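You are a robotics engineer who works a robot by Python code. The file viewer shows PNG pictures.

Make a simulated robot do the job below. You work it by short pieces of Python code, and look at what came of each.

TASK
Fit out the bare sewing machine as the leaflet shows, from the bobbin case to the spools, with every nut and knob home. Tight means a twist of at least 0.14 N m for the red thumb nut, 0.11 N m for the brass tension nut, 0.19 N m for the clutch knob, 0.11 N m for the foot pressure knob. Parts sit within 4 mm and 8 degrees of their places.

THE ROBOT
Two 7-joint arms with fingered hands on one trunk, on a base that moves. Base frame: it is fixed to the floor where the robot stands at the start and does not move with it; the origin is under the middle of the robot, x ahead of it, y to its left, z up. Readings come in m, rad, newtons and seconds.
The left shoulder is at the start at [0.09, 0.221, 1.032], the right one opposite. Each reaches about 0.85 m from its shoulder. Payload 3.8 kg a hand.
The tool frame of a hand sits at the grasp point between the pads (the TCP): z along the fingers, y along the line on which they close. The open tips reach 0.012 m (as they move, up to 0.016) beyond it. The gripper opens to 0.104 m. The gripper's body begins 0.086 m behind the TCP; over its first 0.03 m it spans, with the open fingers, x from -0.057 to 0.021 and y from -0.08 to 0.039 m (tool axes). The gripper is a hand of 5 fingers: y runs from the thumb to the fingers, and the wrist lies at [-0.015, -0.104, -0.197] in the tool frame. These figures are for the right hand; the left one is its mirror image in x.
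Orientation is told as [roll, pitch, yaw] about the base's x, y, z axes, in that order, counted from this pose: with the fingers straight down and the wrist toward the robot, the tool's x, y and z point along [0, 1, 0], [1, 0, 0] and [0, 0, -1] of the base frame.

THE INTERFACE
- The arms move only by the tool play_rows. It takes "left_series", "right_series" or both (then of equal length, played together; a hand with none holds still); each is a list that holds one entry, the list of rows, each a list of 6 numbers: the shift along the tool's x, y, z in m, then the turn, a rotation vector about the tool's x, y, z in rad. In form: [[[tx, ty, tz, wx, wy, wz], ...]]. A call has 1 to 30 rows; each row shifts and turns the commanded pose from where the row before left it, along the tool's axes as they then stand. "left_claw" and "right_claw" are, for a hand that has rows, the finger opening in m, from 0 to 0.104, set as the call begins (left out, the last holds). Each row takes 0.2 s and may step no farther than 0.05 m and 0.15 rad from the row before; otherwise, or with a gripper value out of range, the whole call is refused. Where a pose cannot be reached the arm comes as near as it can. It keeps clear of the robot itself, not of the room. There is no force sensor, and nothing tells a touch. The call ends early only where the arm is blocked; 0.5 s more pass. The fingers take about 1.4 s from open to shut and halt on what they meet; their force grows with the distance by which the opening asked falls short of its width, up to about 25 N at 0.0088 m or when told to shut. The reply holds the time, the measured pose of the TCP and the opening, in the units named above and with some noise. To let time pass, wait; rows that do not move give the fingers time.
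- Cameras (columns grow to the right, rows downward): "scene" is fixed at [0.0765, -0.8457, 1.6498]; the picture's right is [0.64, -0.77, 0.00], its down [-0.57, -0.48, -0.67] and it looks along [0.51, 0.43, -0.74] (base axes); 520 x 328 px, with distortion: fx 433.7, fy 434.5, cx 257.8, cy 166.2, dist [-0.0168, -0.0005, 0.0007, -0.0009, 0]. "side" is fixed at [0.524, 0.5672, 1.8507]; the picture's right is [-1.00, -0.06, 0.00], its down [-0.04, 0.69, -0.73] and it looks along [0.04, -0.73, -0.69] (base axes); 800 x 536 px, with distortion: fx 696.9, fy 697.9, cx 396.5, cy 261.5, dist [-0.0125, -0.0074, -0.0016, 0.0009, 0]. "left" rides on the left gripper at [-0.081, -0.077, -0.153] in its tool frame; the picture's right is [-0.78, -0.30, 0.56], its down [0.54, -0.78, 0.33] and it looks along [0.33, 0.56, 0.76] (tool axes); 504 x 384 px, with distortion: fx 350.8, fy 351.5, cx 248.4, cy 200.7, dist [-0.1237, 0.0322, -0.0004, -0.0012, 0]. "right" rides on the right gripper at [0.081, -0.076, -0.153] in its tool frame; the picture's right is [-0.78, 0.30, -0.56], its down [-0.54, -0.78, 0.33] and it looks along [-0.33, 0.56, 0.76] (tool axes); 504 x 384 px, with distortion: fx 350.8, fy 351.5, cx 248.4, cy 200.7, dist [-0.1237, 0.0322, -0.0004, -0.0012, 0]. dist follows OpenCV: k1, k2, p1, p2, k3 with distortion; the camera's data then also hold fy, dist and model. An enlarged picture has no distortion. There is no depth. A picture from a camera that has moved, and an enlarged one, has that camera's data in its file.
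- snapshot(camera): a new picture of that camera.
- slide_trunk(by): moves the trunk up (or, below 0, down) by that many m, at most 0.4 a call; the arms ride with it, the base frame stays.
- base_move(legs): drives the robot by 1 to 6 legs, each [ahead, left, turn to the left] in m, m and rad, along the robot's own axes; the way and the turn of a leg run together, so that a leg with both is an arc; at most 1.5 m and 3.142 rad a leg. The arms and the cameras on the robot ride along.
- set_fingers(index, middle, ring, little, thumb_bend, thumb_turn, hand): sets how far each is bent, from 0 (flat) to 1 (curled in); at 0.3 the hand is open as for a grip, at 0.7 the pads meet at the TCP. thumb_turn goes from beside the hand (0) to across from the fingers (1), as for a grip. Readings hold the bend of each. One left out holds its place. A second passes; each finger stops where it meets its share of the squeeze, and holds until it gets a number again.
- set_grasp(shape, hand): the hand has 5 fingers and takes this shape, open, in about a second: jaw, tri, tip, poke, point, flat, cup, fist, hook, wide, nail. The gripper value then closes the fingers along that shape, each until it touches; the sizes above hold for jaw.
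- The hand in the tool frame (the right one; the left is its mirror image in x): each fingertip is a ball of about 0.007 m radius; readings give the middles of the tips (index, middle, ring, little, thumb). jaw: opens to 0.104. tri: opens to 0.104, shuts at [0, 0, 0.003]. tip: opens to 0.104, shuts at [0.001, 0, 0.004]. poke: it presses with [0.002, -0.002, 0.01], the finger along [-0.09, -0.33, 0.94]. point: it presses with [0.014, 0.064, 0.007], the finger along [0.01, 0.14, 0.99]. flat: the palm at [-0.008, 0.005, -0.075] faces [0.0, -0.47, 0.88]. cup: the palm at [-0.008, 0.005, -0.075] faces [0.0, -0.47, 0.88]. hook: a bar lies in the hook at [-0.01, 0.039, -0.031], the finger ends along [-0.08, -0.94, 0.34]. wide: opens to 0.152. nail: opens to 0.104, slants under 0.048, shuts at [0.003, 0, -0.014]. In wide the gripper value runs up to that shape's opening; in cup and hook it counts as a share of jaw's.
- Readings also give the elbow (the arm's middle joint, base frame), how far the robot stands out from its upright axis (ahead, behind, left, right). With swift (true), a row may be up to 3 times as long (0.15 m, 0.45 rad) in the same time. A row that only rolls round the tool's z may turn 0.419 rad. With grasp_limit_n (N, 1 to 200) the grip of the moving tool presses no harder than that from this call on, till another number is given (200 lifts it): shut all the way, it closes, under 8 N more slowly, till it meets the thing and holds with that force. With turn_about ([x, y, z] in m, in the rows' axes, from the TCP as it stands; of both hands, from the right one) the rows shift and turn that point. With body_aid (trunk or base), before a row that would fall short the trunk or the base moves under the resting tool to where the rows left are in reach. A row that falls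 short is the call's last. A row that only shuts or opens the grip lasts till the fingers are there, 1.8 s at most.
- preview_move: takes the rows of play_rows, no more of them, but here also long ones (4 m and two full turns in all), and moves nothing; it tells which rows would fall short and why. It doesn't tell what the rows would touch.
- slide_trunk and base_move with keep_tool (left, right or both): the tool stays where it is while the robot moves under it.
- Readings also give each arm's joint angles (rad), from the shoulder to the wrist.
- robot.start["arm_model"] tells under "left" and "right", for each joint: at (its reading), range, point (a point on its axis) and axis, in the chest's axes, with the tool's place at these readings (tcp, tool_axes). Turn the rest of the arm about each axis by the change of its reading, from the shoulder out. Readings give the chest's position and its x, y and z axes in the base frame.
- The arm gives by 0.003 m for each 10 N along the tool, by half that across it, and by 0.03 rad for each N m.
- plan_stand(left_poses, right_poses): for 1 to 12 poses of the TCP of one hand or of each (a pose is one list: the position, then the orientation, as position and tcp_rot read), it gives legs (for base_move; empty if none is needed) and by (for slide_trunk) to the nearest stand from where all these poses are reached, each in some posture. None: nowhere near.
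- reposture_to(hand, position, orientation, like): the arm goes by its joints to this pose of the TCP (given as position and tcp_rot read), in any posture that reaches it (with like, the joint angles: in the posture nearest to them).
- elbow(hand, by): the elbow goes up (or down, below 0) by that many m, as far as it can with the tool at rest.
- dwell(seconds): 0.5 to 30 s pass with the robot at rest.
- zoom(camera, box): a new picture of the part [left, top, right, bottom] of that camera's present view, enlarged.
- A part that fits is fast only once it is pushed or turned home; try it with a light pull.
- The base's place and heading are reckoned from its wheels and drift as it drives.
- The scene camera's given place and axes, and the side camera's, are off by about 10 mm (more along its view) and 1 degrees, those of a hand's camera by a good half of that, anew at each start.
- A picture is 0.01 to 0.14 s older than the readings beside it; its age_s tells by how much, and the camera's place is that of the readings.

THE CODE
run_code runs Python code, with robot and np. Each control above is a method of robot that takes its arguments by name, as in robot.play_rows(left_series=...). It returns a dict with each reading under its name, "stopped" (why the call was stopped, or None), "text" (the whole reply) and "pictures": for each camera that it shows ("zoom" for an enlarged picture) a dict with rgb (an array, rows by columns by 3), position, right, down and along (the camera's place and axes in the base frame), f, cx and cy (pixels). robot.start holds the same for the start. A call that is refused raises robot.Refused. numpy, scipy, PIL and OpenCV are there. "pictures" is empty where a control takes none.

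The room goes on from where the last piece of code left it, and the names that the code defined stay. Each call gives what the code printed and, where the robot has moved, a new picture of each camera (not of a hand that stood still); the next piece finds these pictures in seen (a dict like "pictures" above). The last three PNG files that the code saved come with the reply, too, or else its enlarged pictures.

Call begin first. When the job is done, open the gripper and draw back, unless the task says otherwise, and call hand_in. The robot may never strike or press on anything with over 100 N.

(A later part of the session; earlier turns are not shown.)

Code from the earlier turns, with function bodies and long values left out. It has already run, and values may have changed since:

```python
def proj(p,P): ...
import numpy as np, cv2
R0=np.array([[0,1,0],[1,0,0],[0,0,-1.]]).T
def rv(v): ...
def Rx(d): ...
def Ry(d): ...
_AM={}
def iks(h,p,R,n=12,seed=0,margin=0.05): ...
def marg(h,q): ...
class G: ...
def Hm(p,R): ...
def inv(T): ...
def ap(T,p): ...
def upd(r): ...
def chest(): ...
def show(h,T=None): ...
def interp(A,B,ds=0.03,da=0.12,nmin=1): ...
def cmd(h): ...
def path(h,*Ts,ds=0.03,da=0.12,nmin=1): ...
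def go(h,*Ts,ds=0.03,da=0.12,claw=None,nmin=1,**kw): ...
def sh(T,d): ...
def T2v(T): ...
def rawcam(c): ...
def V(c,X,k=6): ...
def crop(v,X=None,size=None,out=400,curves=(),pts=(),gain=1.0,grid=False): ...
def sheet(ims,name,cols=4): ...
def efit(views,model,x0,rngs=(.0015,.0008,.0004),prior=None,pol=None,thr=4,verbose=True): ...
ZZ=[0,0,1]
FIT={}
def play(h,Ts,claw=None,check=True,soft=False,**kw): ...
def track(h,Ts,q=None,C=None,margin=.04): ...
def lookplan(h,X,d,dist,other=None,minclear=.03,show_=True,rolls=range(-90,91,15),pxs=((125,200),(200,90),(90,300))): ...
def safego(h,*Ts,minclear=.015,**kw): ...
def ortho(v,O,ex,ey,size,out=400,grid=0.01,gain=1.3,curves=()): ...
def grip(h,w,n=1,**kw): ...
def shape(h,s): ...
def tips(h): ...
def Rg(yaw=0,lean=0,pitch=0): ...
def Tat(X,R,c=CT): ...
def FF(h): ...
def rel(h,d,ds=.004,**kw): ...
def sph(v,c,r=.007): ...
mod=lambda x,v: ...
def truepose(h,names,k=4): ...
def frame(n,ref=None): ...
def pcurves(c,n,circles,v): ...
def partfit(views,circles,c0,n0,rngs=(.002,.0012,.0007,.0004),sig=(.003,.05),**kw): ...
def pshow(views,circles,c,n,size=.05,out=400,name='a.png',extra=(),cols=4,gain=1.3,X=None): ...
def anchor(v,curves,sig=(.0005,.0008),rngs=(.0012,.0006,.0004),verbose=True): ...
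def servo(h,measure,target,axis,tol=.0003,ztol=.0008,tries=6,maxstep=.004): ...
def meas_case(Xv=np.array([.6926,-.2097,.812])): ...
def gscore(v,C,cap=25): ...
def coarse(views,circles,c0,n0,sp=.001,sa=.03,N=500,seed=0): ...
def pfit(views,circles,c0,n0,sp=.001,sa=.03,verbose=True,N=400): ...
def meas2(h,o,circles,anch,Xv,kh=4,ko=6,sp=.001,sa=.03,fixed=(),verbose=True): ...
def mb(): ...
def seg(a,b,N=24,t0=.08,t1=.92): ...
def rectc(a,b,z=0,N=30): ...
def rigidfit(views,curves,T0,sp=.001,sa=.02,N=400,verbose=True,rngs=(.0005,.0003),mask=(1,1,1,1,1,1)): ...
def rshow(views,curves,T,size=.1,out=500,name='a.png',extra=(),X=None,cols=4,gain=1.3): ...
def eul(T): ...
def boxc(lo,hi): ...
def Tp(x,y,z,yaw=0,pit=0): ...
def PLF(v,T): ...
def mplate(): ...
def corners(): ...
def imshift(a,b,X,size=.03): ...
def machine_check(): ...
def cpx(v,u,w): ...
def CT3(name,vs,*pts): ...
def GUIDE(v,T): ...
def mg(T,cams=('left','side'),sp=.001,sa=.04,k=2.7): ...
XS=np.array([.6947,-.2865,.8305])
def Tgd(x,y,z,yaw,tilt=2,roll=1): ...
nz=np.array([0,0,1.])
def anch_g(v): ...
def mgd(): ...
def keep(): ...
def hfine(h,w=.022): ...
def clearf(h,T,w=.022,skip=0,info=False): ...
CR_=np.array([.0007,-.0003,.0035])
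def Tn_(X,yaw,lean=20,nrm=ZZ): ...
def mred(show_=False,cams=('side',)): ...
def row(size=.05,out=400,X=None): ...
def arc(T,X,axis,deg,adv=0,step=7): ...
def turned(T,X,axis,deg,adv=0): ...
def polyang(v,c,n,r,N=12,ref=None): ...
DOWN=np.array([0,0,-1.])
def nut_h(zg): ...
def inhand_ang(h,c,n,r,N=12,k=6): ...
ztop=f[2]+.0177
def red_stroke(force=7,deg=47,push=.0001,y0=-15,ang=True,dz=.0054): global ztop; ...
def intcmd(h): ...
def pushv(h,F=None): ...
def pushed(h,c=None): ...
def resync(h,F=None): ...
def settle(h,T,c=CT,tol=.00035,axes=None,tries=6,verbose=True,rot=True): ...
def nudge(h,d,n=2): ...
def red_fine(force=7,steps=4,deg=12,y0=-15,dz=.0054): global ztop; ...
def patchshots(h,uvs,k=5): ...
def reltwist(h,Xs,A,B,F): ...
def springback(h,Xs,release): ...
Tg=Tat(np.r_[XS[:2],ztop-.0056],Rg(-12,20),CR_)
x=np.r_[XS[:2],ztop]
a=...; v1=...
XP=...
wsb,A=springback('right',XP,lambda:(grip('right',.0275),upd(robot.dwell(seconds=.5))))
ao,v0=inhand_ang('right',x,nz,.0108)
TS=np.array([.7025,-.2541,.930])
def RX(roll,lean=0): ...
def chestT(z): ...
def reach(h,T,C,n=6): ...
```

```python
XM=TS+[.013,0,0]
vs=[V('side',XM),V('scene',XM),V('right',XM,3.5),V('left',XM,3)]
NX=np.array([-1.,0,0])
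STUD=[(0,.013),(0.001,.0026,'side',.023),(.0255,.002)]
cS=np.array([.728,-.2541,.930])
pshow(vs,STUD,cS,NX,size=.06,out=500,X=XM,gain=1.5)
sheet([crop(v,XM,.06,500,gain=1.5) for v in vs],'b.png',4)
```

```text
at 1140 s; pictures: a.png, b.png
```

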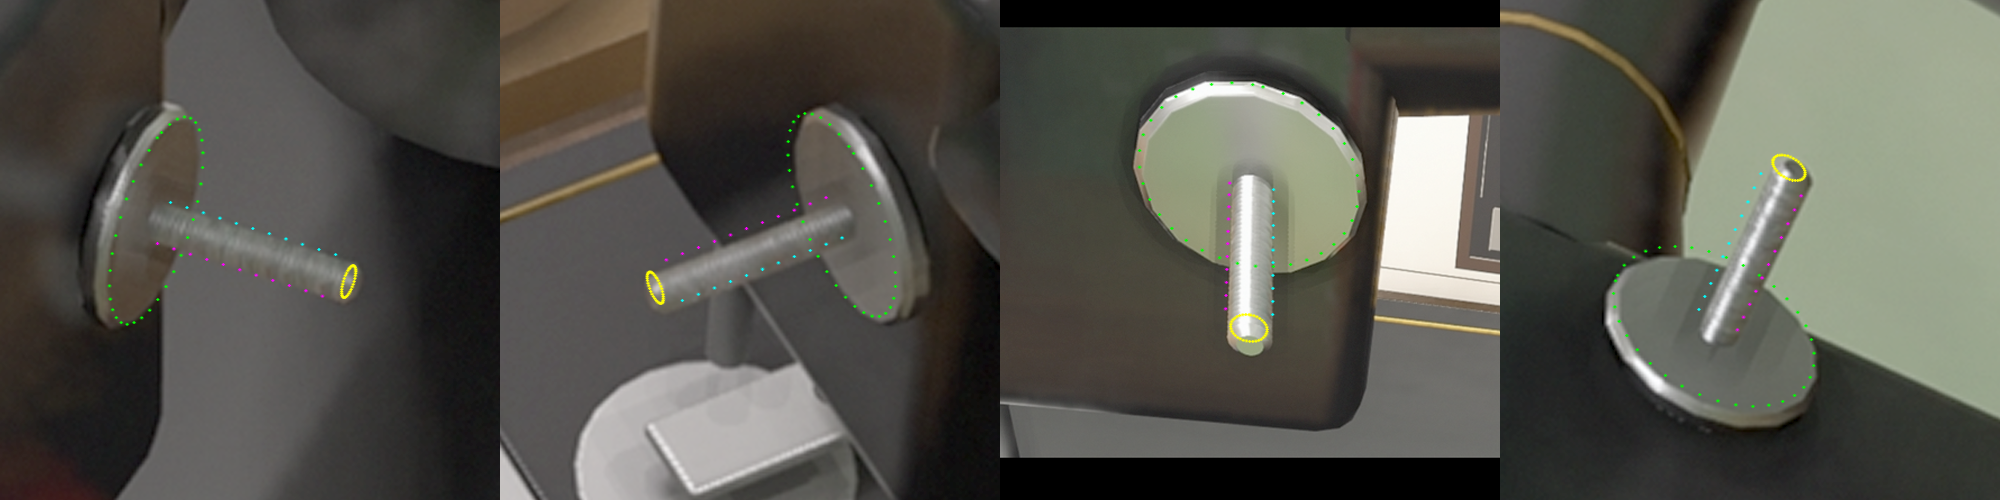

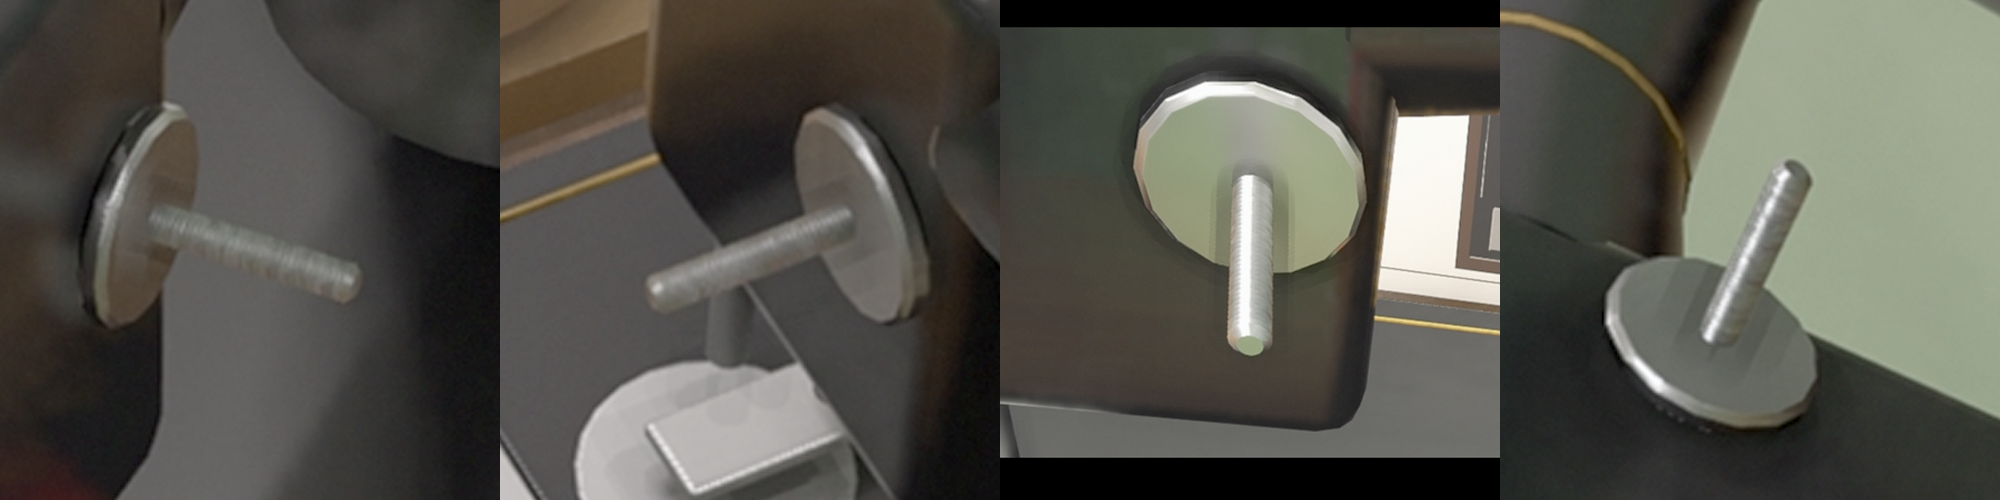

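```python
def smod(x,v):
    n=np.array([-1,x[3]*50,x[4]*50]); n/=np.linalg.norm(n)
    return pcurves(x[:3],n,[(0,x[5],'far'),(0.002,x[6],'side',.022),(x[7]-.001,x[6],'far'),(x[7],.0015,'far')],v)
x=efit(vs[:2],smod,[.729,-.2541,.930,0,0,.0125,.0024,.027],rngs=(.001,.0006,.0004),prior=[.002]*3+[.0005]*2+[.001,.0005,.002])
vr=anchor(vs[2],smod(x,vs[2]),sig=(.001,.001)); vl=anchor(vs[3],smod(x,vs[3]),sig=(.001,.001),rngs=(.002,.001,.0005))
x2=efit(vs[:2]+[vr,vl],smod,x,rngs=(.0006,.0004,.0003),prior=[.002]*3+[.0005]*2+[.001,.0005,.002])
sheet([crop(v,XM,.05,500,smod(x2,v),gain=1.5) for v in vs[:2]+[vr,vl]],'a.png',4)
print(np.round(x2,5))
```

```text
fit [ 0.7288 -0.2547  0.9292 -0.0001 -0.      0.013   0.0024  0.0269] [(90, 142, 0.1), (109, 150, 0.07)]
  loc [ 2.77 -0.78 -1.27] [0.   0.   0.22] [(122, 144)]
  loc [-0.34 -0.79  0.  ] [ 0.    0.01 -0.  ] [(97, 122)]
  fit [ 0.7287 -0.2547  0.9292 -0.0001 -0.      0.0129  0.0024  0.0269] [(91, 142, 0.1), (108, 150, 0.08), (127, 139, 0.03), (98, 123, 0.05)]
[ 0.7287 -0.2547  0.9292 -0.0001 -0.      0.0129  0.0024  0.0269]
at 1140 s; pictures: a.png
```

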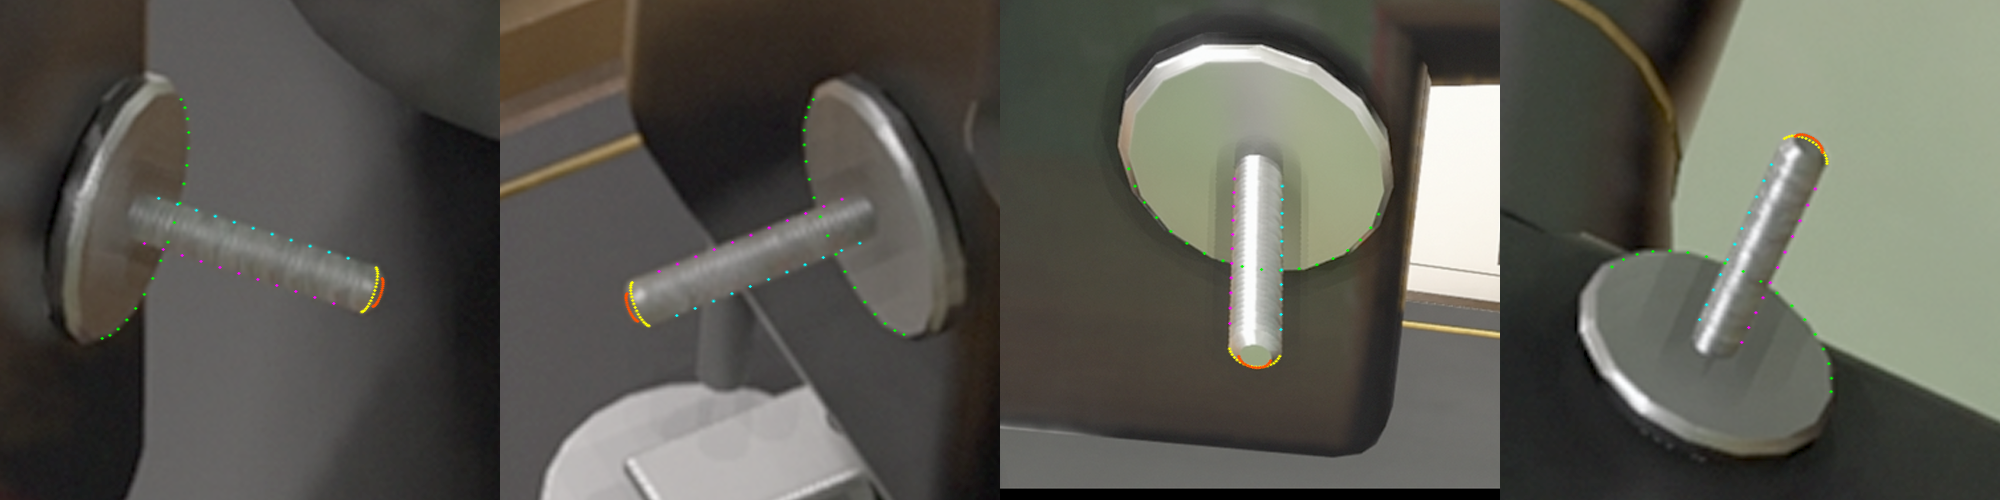

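```python
SB=np.array([.7287,-.2547,.9292]); SN_=np.array([-1,-.004,0.]); SN_/=np.linalg.norm(SN_); ST=SB+SN_*.0269
def studc(v,a=.002,b=.024,base=True):
    return pcurves(SB,SN_,([(0,.0129,'far')] if base else [])+[(a,.0024,'side',b-a),(.0259,.0024,'far'),(.0269,.0015,'far')],v)
Tins=Tat(ST+[-.01,0,0],RX(90))
for d in ([.15,.75,-.65],[0.05,.9,-.4],[.2,.5,-.85],[0,.3,-1]):
    print(d); To=lookplan('right',ST,d,.2,other=Tins,minclear=.03)
for yaw in (-90,-70,-50,-30):
    Tk=Tat(FIT['disc1'][:3],Rg(yaw)); qs=track('left',path('left',sh(Tk,[0,0,.1]),Tk,ds=.06,da=.25))
    if qs is None: print(yaw,None); continue
    q2=track('left',interp(Tk,sh(Tk,[0,0,.13]),.05)+interp(sh(Tk,[0,0,.13]),sh(Tins,[-.04,.1,0]),.05,.2)+interp(sh(Tins,[-.04,.1,0]),Tins,.05),qs[-1])
    print(yaw,marg('left',qs[-1]),None if q2 is None else (min(marg('left',q) for q in q2),np.round(q2[-1],2)))
print(G.box)
```

```text
[0.15, 0.75, -0.65]
no look pose
[0.05, 0.9, -0.4]
no look pose
[0.2, 0.5, -0.85]
no look pose
[0, 0.3, -1]
no look pose
-90 0.09986820438737842 None
-70 0.13740625608837265 None
-50 0.2949946288229959 (np.float64(0.05487783185154482), array([ 1.52,  0.04, -2.06,  1.59, -0.5 , -1.07,  0.56]))
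-30 0.5560142467126621 (np.float64(0.27037912932923325), array([ 1.49,  0.05, -2.03,  1.59, -0.52, -1.05,  0.53]))
[((0.545, -0.72, 0), (1.15, 0.3, 0.763)), ((0.545, 0.3, 0), (1.15, 1.5, 0.8)), ((0.59, -0.105, 0), (0.88, 0.27, 0.7745)), ((0.705, -0.102, 0), (0.822, 0.014, 0.798)), ((0.612, -0.063, 0), (0.642, -0.033, 0.815)), ((0.613, 0.17, 0), (0.643, 0.2, 0.815)), ((0.848, -0.08, 0), (0.856, -0.007, 0.826)), ((0.615, 0.05, 0), (0.645, 0.123, 0.799)), ((0.662, -0.027, 0), (0.694, 0.247, 0.788)), ((0.78, 0.033, 0), (0.851, 0.059, 0.787)), ((0.785, 0.185, 0), (0.84, 0.228, 0.79)), ((0.638, -0.54, 0), (0.87, -0.15, 0.8)), ((0.655, -0.525, 0), (0.853, -0.165, 0.8175)), ((0.733, -0.27, 0.88), (0.776, -0.195, 0.982)), ((0.742, -0.23, 0.818), (0.785, -0.205, 0.88)), ((0.731, -0.33, 0.931), (0.777, -0.27, 0.979)), ((0.727, -0.45, 0.926), (0.781, -0.33, 0.984)), ((0.737, -0.472, 0.98), (0.771, -0.366, 0.995)), ((0.72, -0.485, 0.83), (0.788, -0.415, 0.98)), ((0.71, -0.495, 0.818), (0.8, -0.405, 0.835)), ((0.703, -0.453, 0.88), (0.72, -0.446, 0.887)), ((0.713, -0.472, 0.861), (0.72, -0.427, 0.906)), ((0.745, -0.53, 0.945), (0.763, -0.48, 0.963)), ((0.752, -0.22, 0.98), (0.758, -0.214, 0.995)), ((0.7015, -0.257, 0.927), (0.73, -0.251, 0.933)), ((0.727, -0.268, 0.917), (0.735, -0.241, 0.943)), ((0.6765, -0.2622, 0.81), (0.713, -0.2595, 0.8325)), ((0.689, -0.222, 0.81), (0.696, -0.197, 0.826)), ((0.683, -0.312, 0.81), (0.707, -0.255, 0.8385)), ((0.675, -0.265, 0.81), (0.714, -0.255, 0.836))]
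at 1140 s; pictures: none, as the robot has not moved
```

```python
cands=[]
for dist in (.27,.33):
  for d in ([.35,.75,-.55],[0.3,.9,-.3],[.2,.5,-.85],[.4,.6,-.7]):
    print(dist,d,end=' '); To=lookplan('right',ST,d,dist,other=Tins,minclear=.03,rolls=range(-120,121,20)); cands.append(To)
```

```text
0.27 [0.35, 0.75, -0.55] look [0.044 0.031 0.179 0.448] (80, (90, 300)) right p=[ 0.6388 -0.3634  0.9271] rpy=[ 60.4  44.6 -45.6] 
0.27 [0.3, 0.9, -0.3] no look pose
0.27 [0.2, 0.5, -0.85] look [0.035 0.079 0.127 0.59 ] (-60, (90, 300)) right p=[ 0.749  -0.2959  1.038 ] rpy=[ 10.2 -22.   64.2] 
0.27 [0.4, 0.6, -0.7] look [0.046 0.06  0.13  0.371] (-80, (90, 300)) right p=[ 0.7086 -0.2923  1.0488] rpy=[-16.2 -29.1  90.5] 
0.33 [0.35, 0.75, -0.55] look [0.069 0.078 0.214 0.452] (80, (90, 300)) right p=[ 0.6177 -0.4087  0.9603] rpy=[ 60.4  44.6 -45.6] 
0.33 [0.3, 0.9, -0.3] look [0.09  0.079 0.191 0.486] (120, (90, 300)) right p=[ 0.5941 -0.3964  0.9373] rpy=[  -3.5   82.6 -120.3] 
0.33 [0.2, 0.5, -0.85] look [0.063 0.061 0.23  0.585] (60, (125, 200)) right p=[ 0.6229 -0.3678  1.034 ] rpy=[ 40.2  37.  -32.7] 
0.33 [0.4, 0.6, -0.7] look [0.088 0.063 0.188 0.477] (40, (200, 90)) right p=[ 0.5689 -0.3748  0.9944] rpy=[55.1 23.   8.9]
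at 1140 s; pictures: none, as the robot has not moved
```

```python
grip('right',.012)
Tobs=cands[4]
safego('right',sh(cmd('right'),[-.02,-.02,.04]),Tobs,minclear=.0,ds=.03,da=.12)
Tk=Tat(FIT['disc1'][:3],Rg(-30))
safego('left',sh(cmd('left'),[0,.03,.03]),sh(Tk,[0,0,.10]),sh(Tk,[0,0,.035]),minclear=.0,claw=.036)
c=FIT['disc1'][:3]
vs=[V('side',c),V('scene',c),V('left',c,4)]
sheet([crop(v,c-[0,0,.004],.045,500,gain=1.3) for v in vs]+[crop(V('right',ST,5),ST,.06,500,gain=1.3)],'a.png',4)
print(tips('left'),FIT['disc1'])
```

```text
[[0.4, 24.9, 4.1], [7.9, -3.1, -47.3], [24.6, -7.1, -55.7], [37.3, -7.2, -62.1], [0.0, -25.8, 3.4]] [0.6784 0.1733 0.7863 0.0115 0.0029]
at 1148 s; pictures: scene, right, left, side, a.png
```

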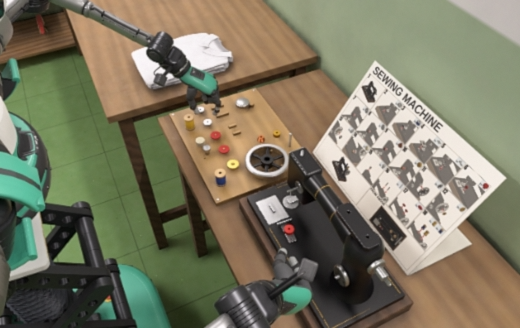

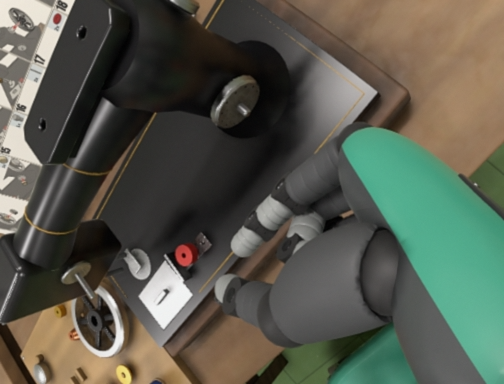

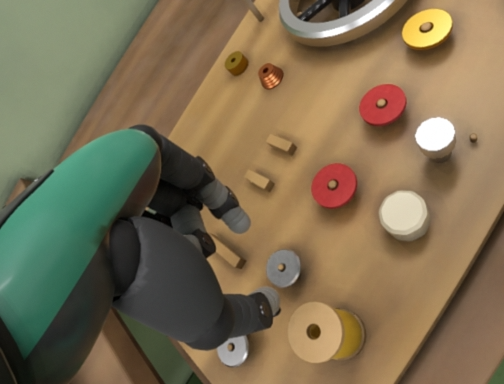

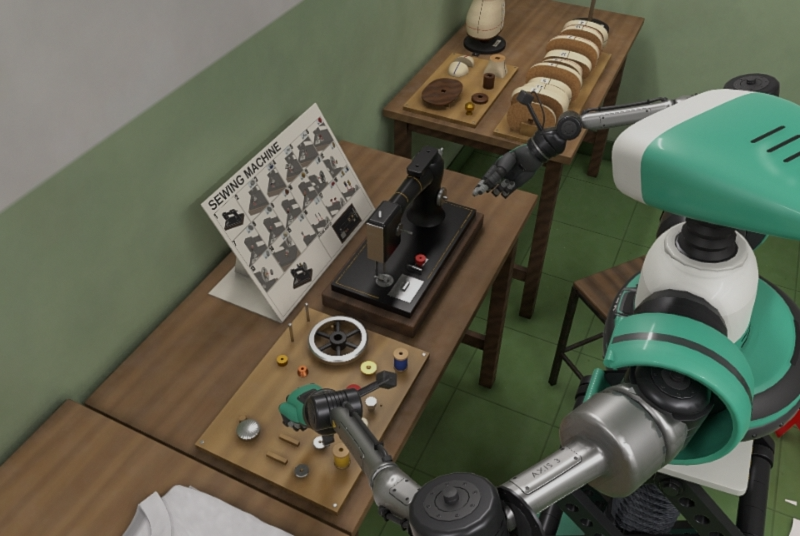

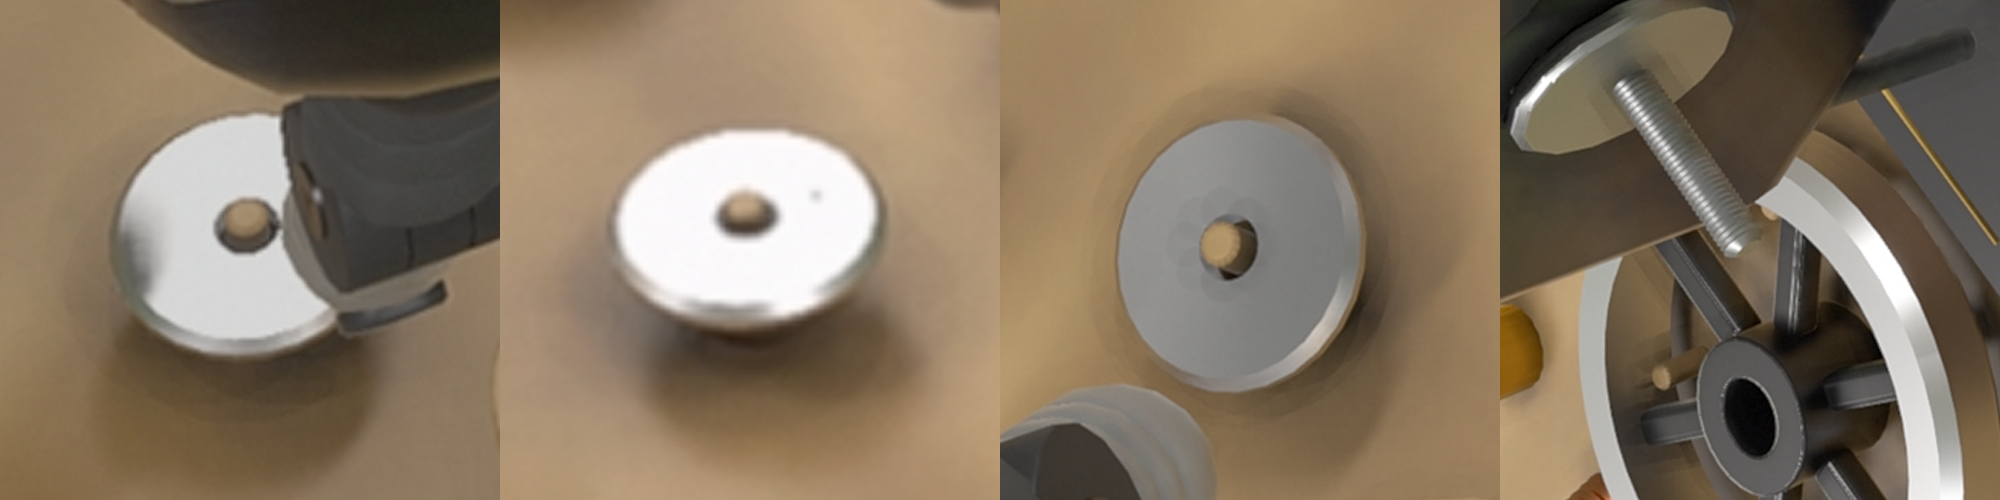

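```python
c2=FIT['disc2'][:3]
v2=[V('side',c2),V('scene',c2)]
def dmod(x,v): return pcurves(x[:3],ZZ,[(0,x[3],'far'),(0,x[3],'near'),(-x[5],x[4],'near'),(0,x[6])],v)
xd=efit(v2,dmod,np.r_[c2,.011,.012,.0018,.003],rngs=(.0005,.0004,.0003),prior=[.001]*3+[.0005]*4)
xd1=efit(vs[:2],dmod,np.r_[c,xd[3:]],rngs=(.0005,.0004,.0003),prior=[.001]*3+[.0001]*4)
vl=anchor(vs[2],dmod(xd1,vs[2]),sig=(.001,.001))
sheet([crop(v,xd[:3],.035,450,dmod(xd,v),gain=1.3) for v in v2]+[crop(v,c,.035,450,dmod(xd1,v),gain=1.3) for v in (vs[1],vl)],'a.png',4)
print(np.round(xd,5),np.round(xd1,5))
```

```text
Traceback (most recent call last):
  File "code113", line 4, in <module>
    xd=efit(v2,dmod,np.r_[c2,.011,.012,.0018,.003],rngs=(.0005,.0004,.0003),prior=[.001]*3+[.0005]*4)
  File "code113", line 3, in dmod
    def dmod(x,v): return pcurves(x[:3],ZZ,[(0,x[3],'far'),(0,x[3],'near'),(-x[5],x[4],'near'),(0,x[6])],v)
                          ~~~~~~~^^^^^^^^^^^^^^^^^^^^^^^^^^^^^^^^^^^^^^^^^^^^^^^^^^^^^^^^^^^^^^^^^^^^^^^^^^
ValueError: operands could not be broadcast together with shapes (3,) (0,)
at 1148 s; pictures: 1978_zoom.png, 1979_zoom.png
```

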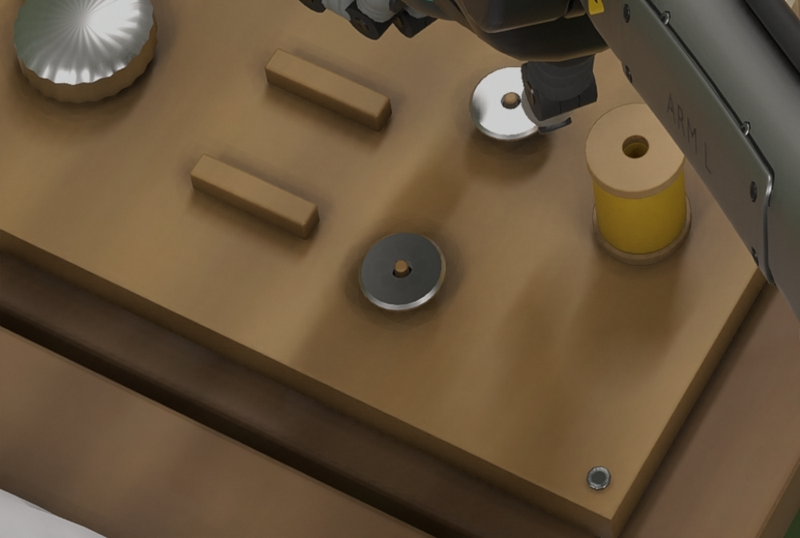

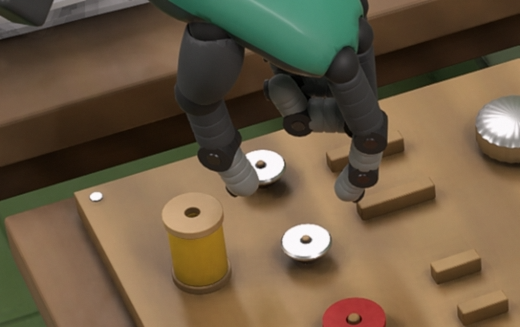

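```python
ZZ=np.array([0,0,1.])
xd=efit(v2[:1]+vs[1:2]*0+v2[1:],dmod,np.r_[c2,.011,.012,.0018,.003],rngs=(.0005,.0004,.0003),prior=[.001]*3+[.0005]*4)
xd1=efit(vs[:2],dmod,np.r_[c,xd[3:]],rngs=(.0005,.0004,.0003),prior=[.001]*3+[.0001]*4)
vl=anchor(vs[2],dmod(xd1,vs[2]),sig=(.001,.001))
sheet([crop(v,xd[:3],.035,450,dmod(xd,v),gain=1.3) for v in v2]+[crop(v,c,.035,450,dmod(xd1,v),gain=1.3) for v in (vs[1],vl)],'a.png',4)
print(np.round(xd*1000,2),np.round(xd1*1000,2))
```

```text
fit [0.6785 0.2347 0.7863 0.0115 0.0124 0.0014 0.0027] [(113, 177, 0.1), (97, 142, 0.07)]
  fit [0.6784 0.1734 0.7863 0.0115 0.0123 0.0015 0.0028] [(141, 149, 0.04), (135, 165, 0.07)]
  loc [ 0.13 -0.33  0.28] [-0. -0. -0.] [(149, 165)]
[678.51 234.7  786.25  11.47  12.4    1.41   2.68] [678.4  173.36 786.28  11.48  12.29   1.49   2.84]
at 1148 s; pictures: a.png
```

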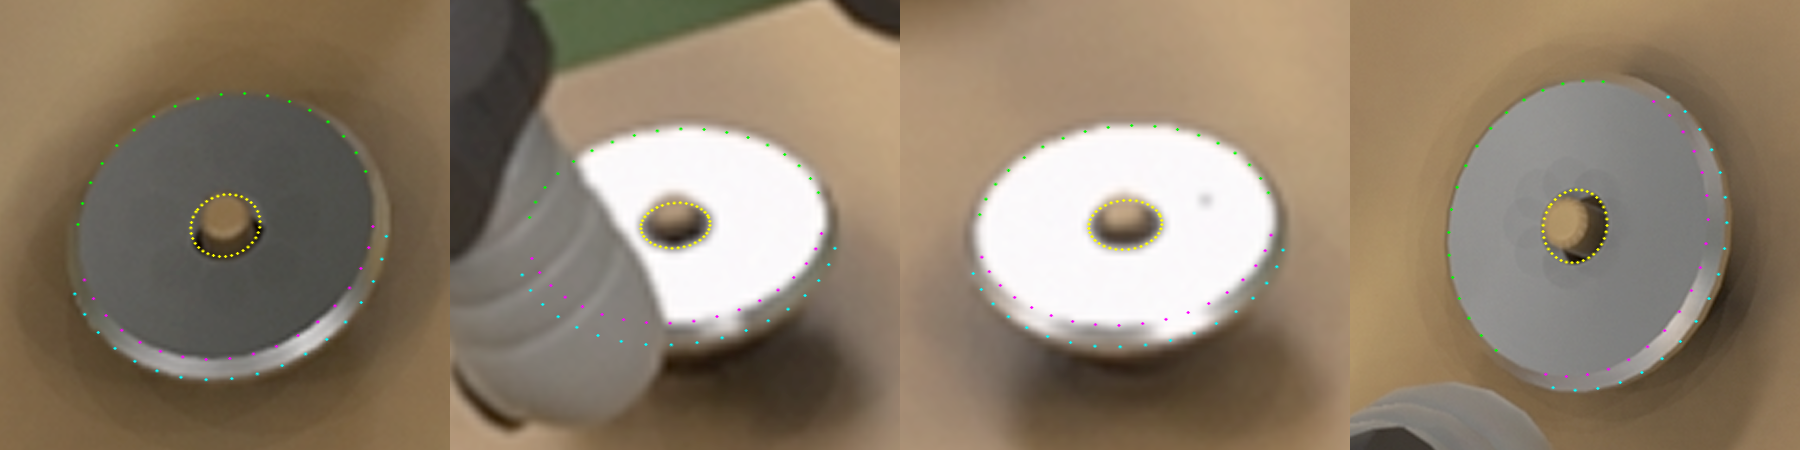

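```python
src='''
DISC=[(0,.0115),(-.0013,.0123,'near'),(0,.0028)]
CL=np.array([.0002,-.0004,.0037])
def approach(h,Tg,c,names,hover=.012,tol=.0003):
    go(h,sh(Tg,[0,0,hover]),ds=.012)
    settle(h,sh(Tg,[0,0,hover]),c=c,tol=.0006,tries=2,verbose=False)
    F,e=truepose(h,names)
    Tc=sh(Tg,-e[:3]); G.e=e[:3]
    go(h,sh(cmd(h),[0,0,-hover+.002]-e[:3]),ds=.004)
    settle(h,Tc,c=c,tol=tol,tries=6)
    F,e=truepose(h,names); print('true err mm',np.round((ap(F,c)-ap(Tg,c))*1000,2))
    return F
'''
open('lib24.py','w').write(src); exec(src)
Tg=Tat(np.r_[c[:2],.7848],Rg(-30),CL)
grip('left',.033)
F=approach('left',Tg,CL,['disc1','felt2','felt1'])
vs=[V('side',c),V('scene',c),V('left',c,3)]
ft=np.array(G.r['left_fingertips'])[[0,4]]
sheet([crop(v,c,.06,600,[sph(v,ap(F,t)) for t in ft],gain=1.3) for v in vs],'a.png',4); print(ap(F,ft))
```

```text
loc [-0.36  0.13  0.65] [ 0.04  0.01 -0.03] [(67, 70), (72, 72), (71, 72)]
settled 3 [-0.17 -0.21  0.17] [ 0.14  0.12 -0.1 ]
  loc [-0.64  0.05  0.3 ] [-0.05  0.06  0.07] [(58, 69), (72, 72), (71, 72)]
true err mm [-0.45 -0.3  -0.19]
[[0.6989 0.1602 0.784 ]
 [0.6578 0.1847 0.7856]]
at 1153 s; pictures: scene, left, side, a.png
```

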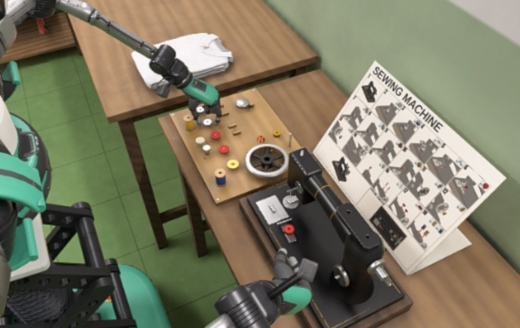

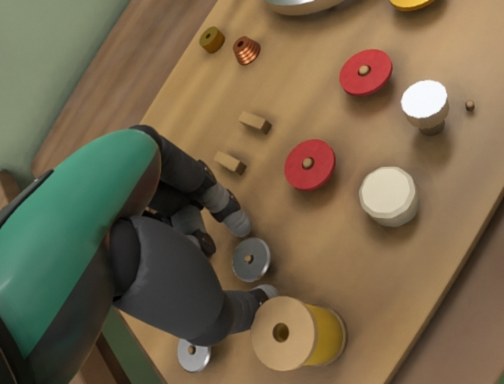

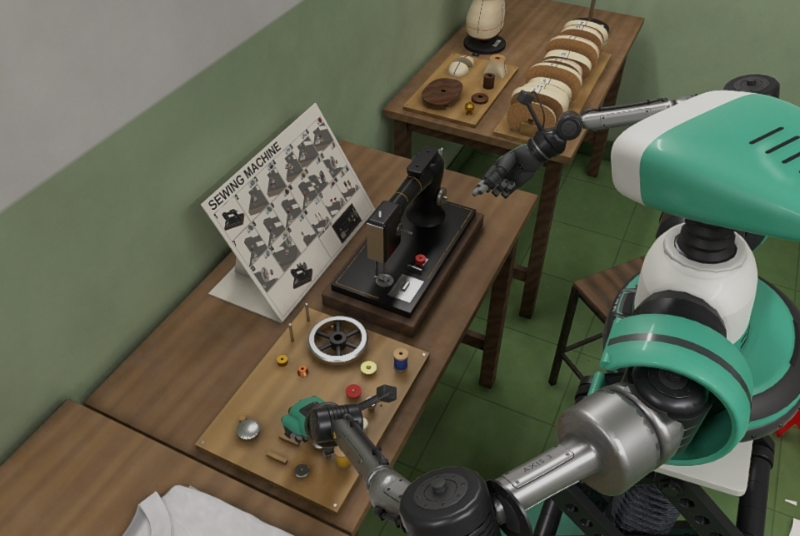

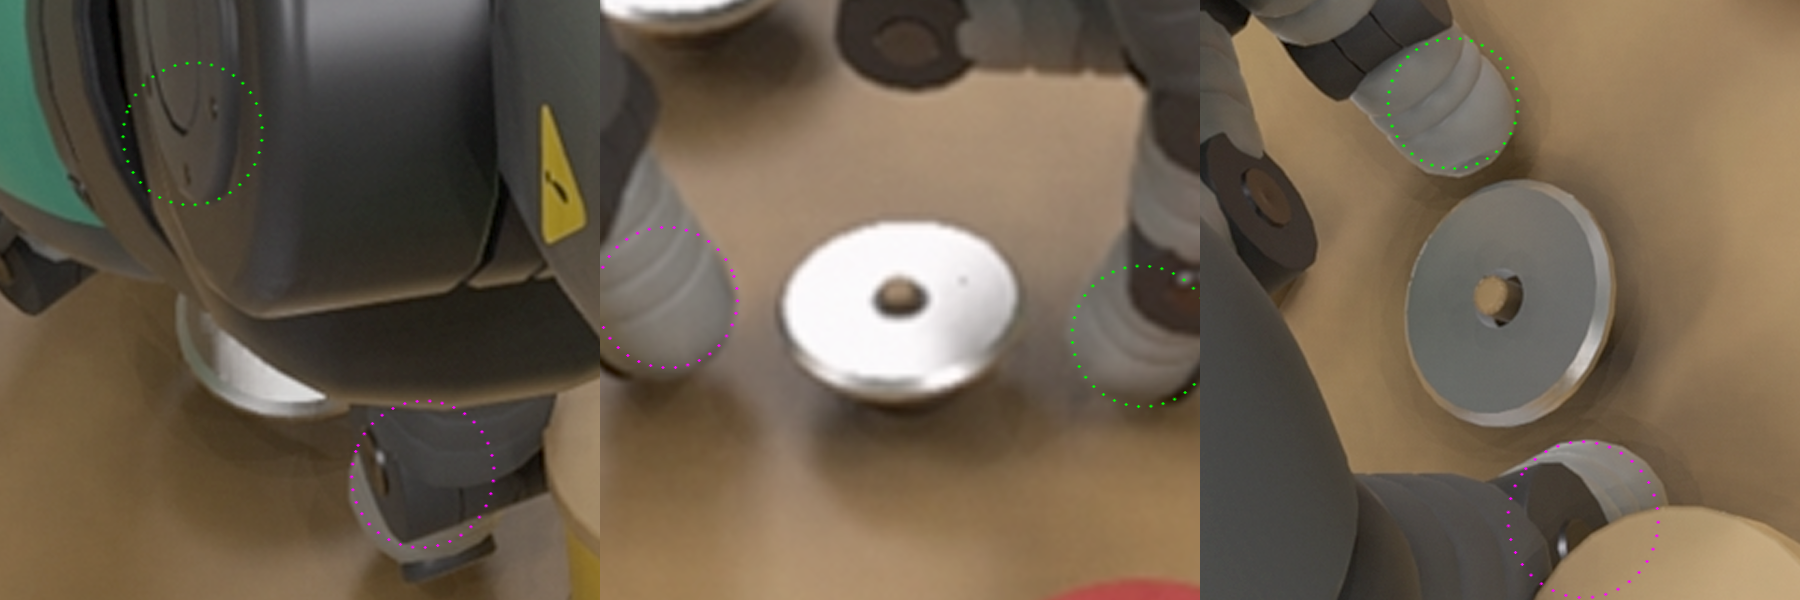

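```python
print(tips('left')[::4])
grip('left',0.0,grasp_limit_n=4); print(G.r['left_grip_width'],tips('left')[::4])
ims=[crop(V('left',c,4),c,.05,450,gain=1.3),crop(V('scene',c),c,.05,450,gain=1.3)]
F=FF('left'); G.ch=ap(inv(sh(F,G.e)),c); G.nh=F[:3,:3].T@ZZ
rel('left',[0,0,.008],ds=.002); upd(robot.dwell(seconds=1))
print(G.r['left_grip_width'],tips('left')[::4], G.ch*1000)
cc,nn=meas2('left',None,DISC,None,c+[0,0,.008],fixed=('scene',))
sheet(ims+row(.05,450,cc),'a.png',4)
```

```text
[[-0.4, 24.2, 4.2], [0.2, -23.7, 2.8]]
0.0168 [[-1.0, 10.9, 3.1], [-0.9, -12.2, 1.7]]
0.0 [[-2.0, 4.3, 3.6], [0.4, -6.0, 1.5]] [ 0.5363 -0.1849  1.2348]
  inhand [ 1.3 -0.6  3.7] n [ 0.0024 -0.0361  0.9993]
at 1157 s; pictures: scene, left, side, a.png
```

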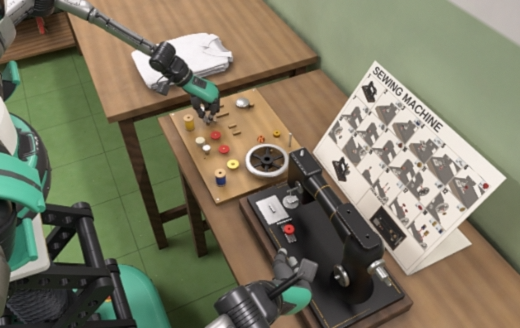

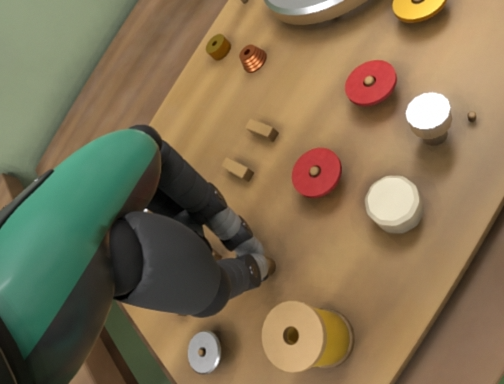

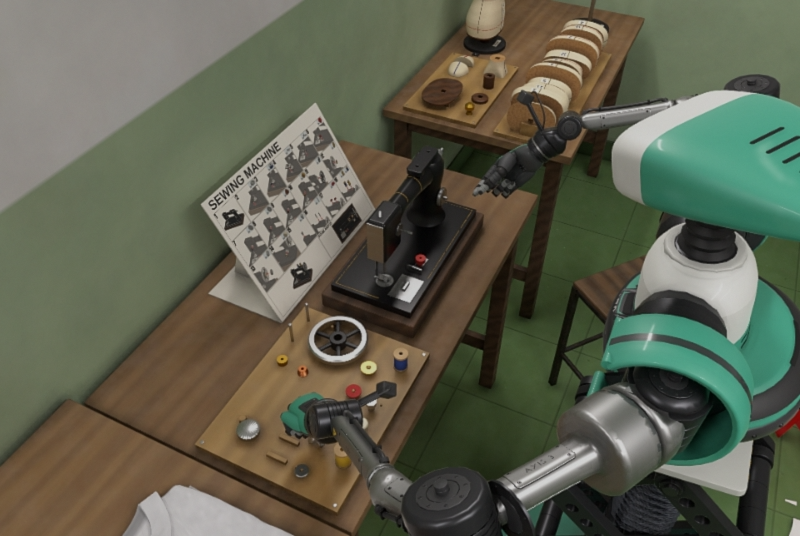

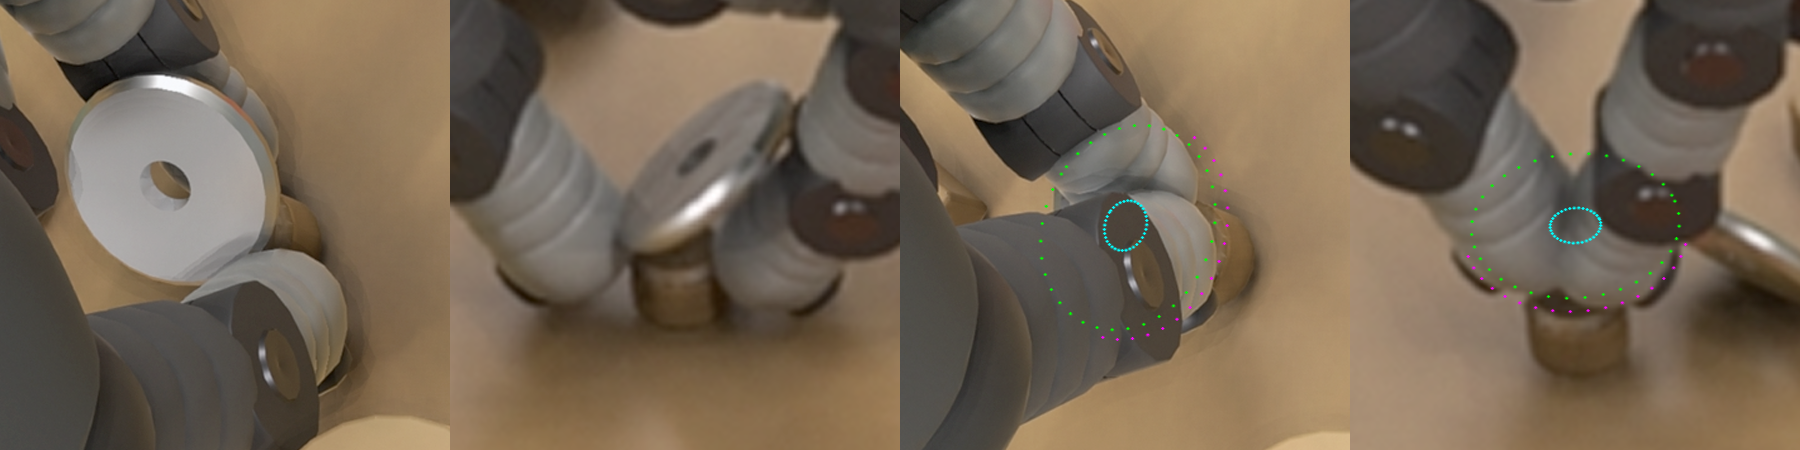

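```python
ims=[crop(V('scene',c),c,.1,600,gain=1.3)]
rel('left',[0,0,.06],ds=.006)
rel('left',[0,-.03,.03],ds=.015,claw=.03)
X=c+[.02,0.0,-.008]
vs=[V('side',X),V('scene',X),V('left',X,2.5)]
sheet(ims+[crop(v,X,.1,600,gain=1.3) for v in vs],'a.png',4)
```

```text
at 1160 s; pictures: scene, left, side
```

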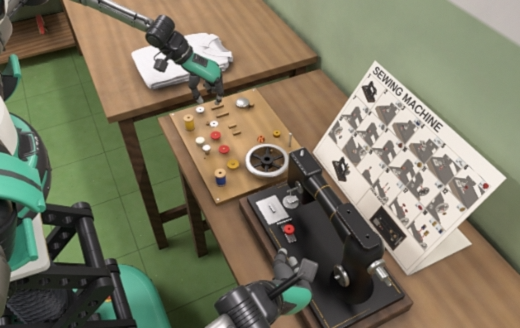

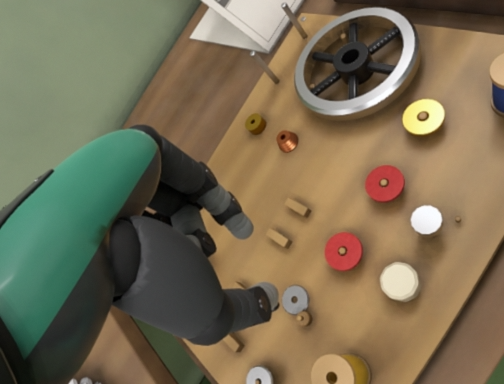

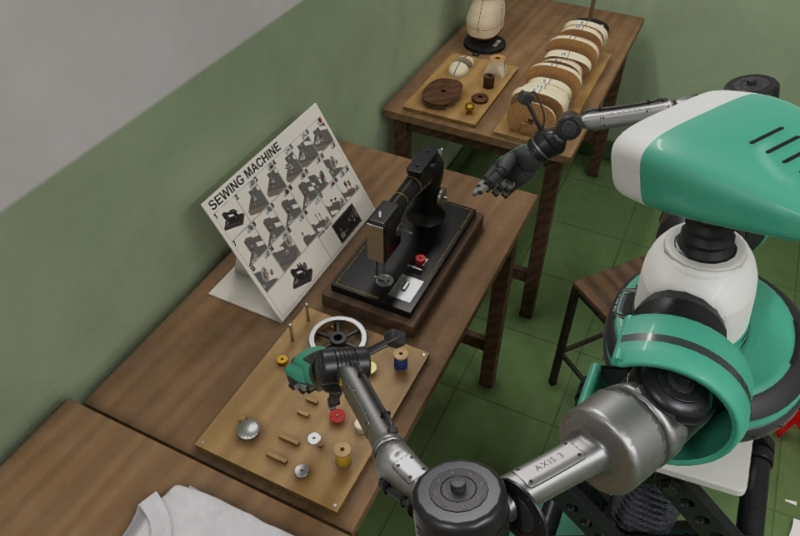

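```python
p=vs[0]
sheet(ims+[crop(v,X,.07,600,gain=1.3) for v in vs],'a.png',2)
```

```text
at 1160 s; pictures: a.png
```

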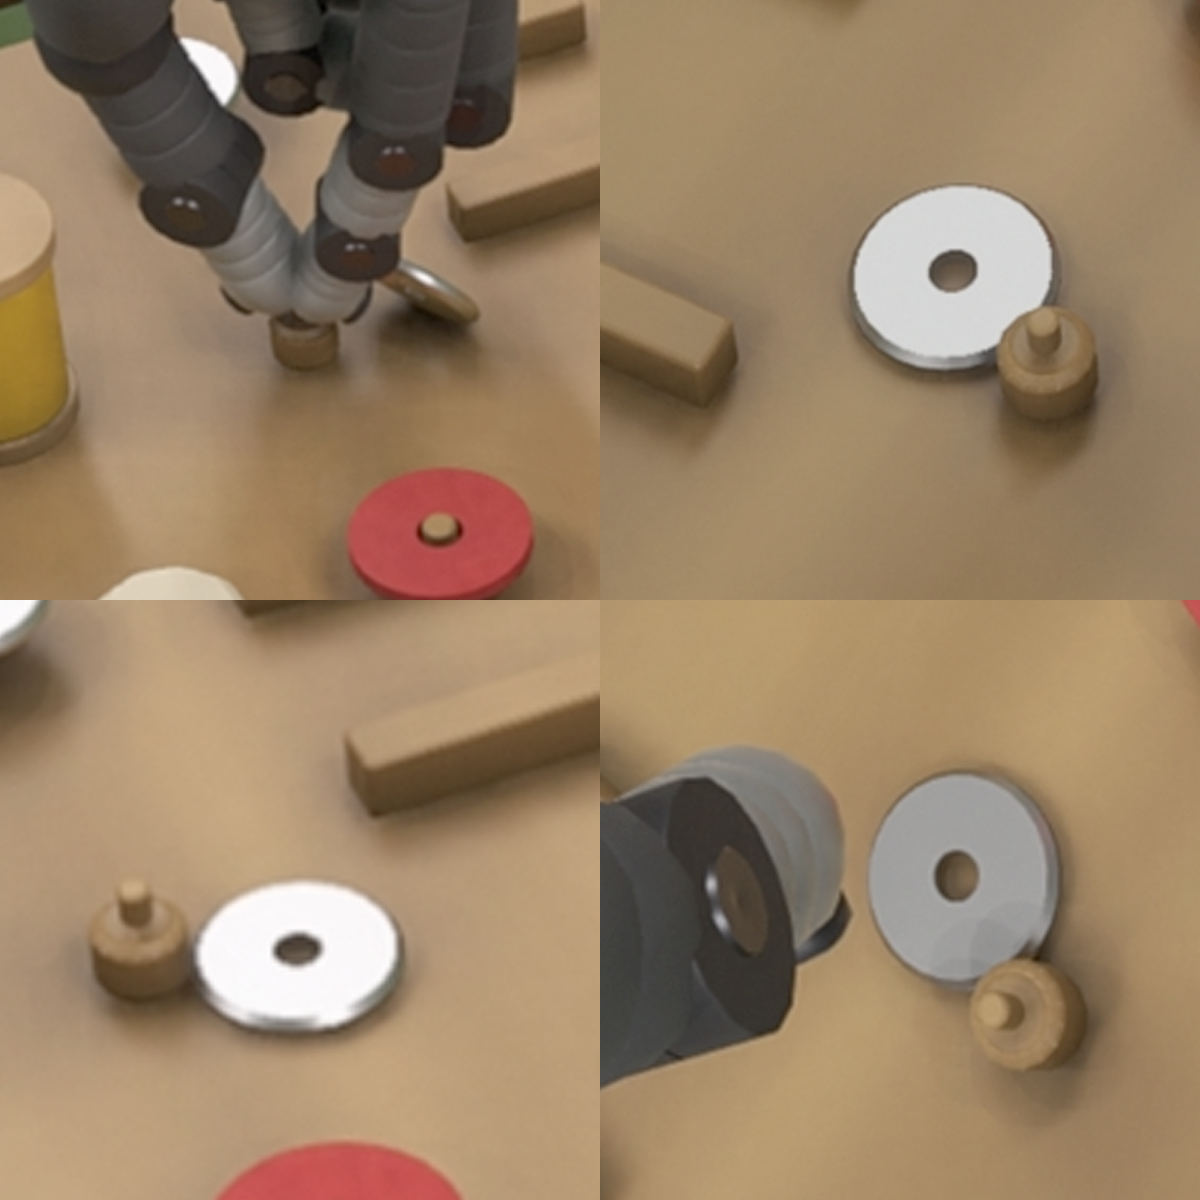

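```python
shape('left','nail')
ims=[]
for w in (.045,.036,.030,.025,.018):
    grip('left',w,grasp_limit_n=5); upd(robot.dwell(seconds=.6))
    F=FF('left'); ft=np.array(G.r['left_fingertips'])[[0,4]]
    print(w,G.r['left_grip_width'],np.round(ft*1000,1).tolist(),G.r['left_bend'])
    Xc=ap(F,[0,0,-.008]); v=V('scene',Xc)
    ims.append(ortho(v,Xc,F[:3,1],F[:3,2],.07,500,grid=.005))
print(F[:3,1], v['along'], (Xc-v['position'])/np.linalg.norm(Xc-v['position']))
sheet(ims,'a.png',3)
```

```text
0.045 0.0437 [[-1.1, 28.8, -13.7], [-1.0, -30.3, -14.8]] [0.62, 0.93, 0.95, 0.96, 0.4, 1.0]
0.036 0.0364 [[-0.8, 25.5, -14.0], [-2.3, -26.3, -15.6]] [0.67, 0.93, 0.95, 0.96, 0.46, 1.0]
0.03 0.0307 [[-1.3, 23.2, -14.7], [-1.5, -23.1, -14.1]] [0.7, 0.93, 0.95, 0.96, 0.5, 1.0]
0.025 0.0251 [[-3.1, 19.8, -14.6], [-1.1, -20.4, -15.1]] [0.71, 0.93, 0.95, 0.96, 0.5, 1.0]
0.018 0.0187 [[-2.7, 16.2, -14.7], [-1.7, -17.2, -15.8]] [0.72, 0.93, 0.95, 0.96, 0.5, 1.0]
[ 0.8655 -0.501  -0.0038] [ 0.293   0.5978 -0.7462] [ 0.2368  0.7387 -0.631 ]
at 1171 s; pictures: scene, left, side, a.png
```

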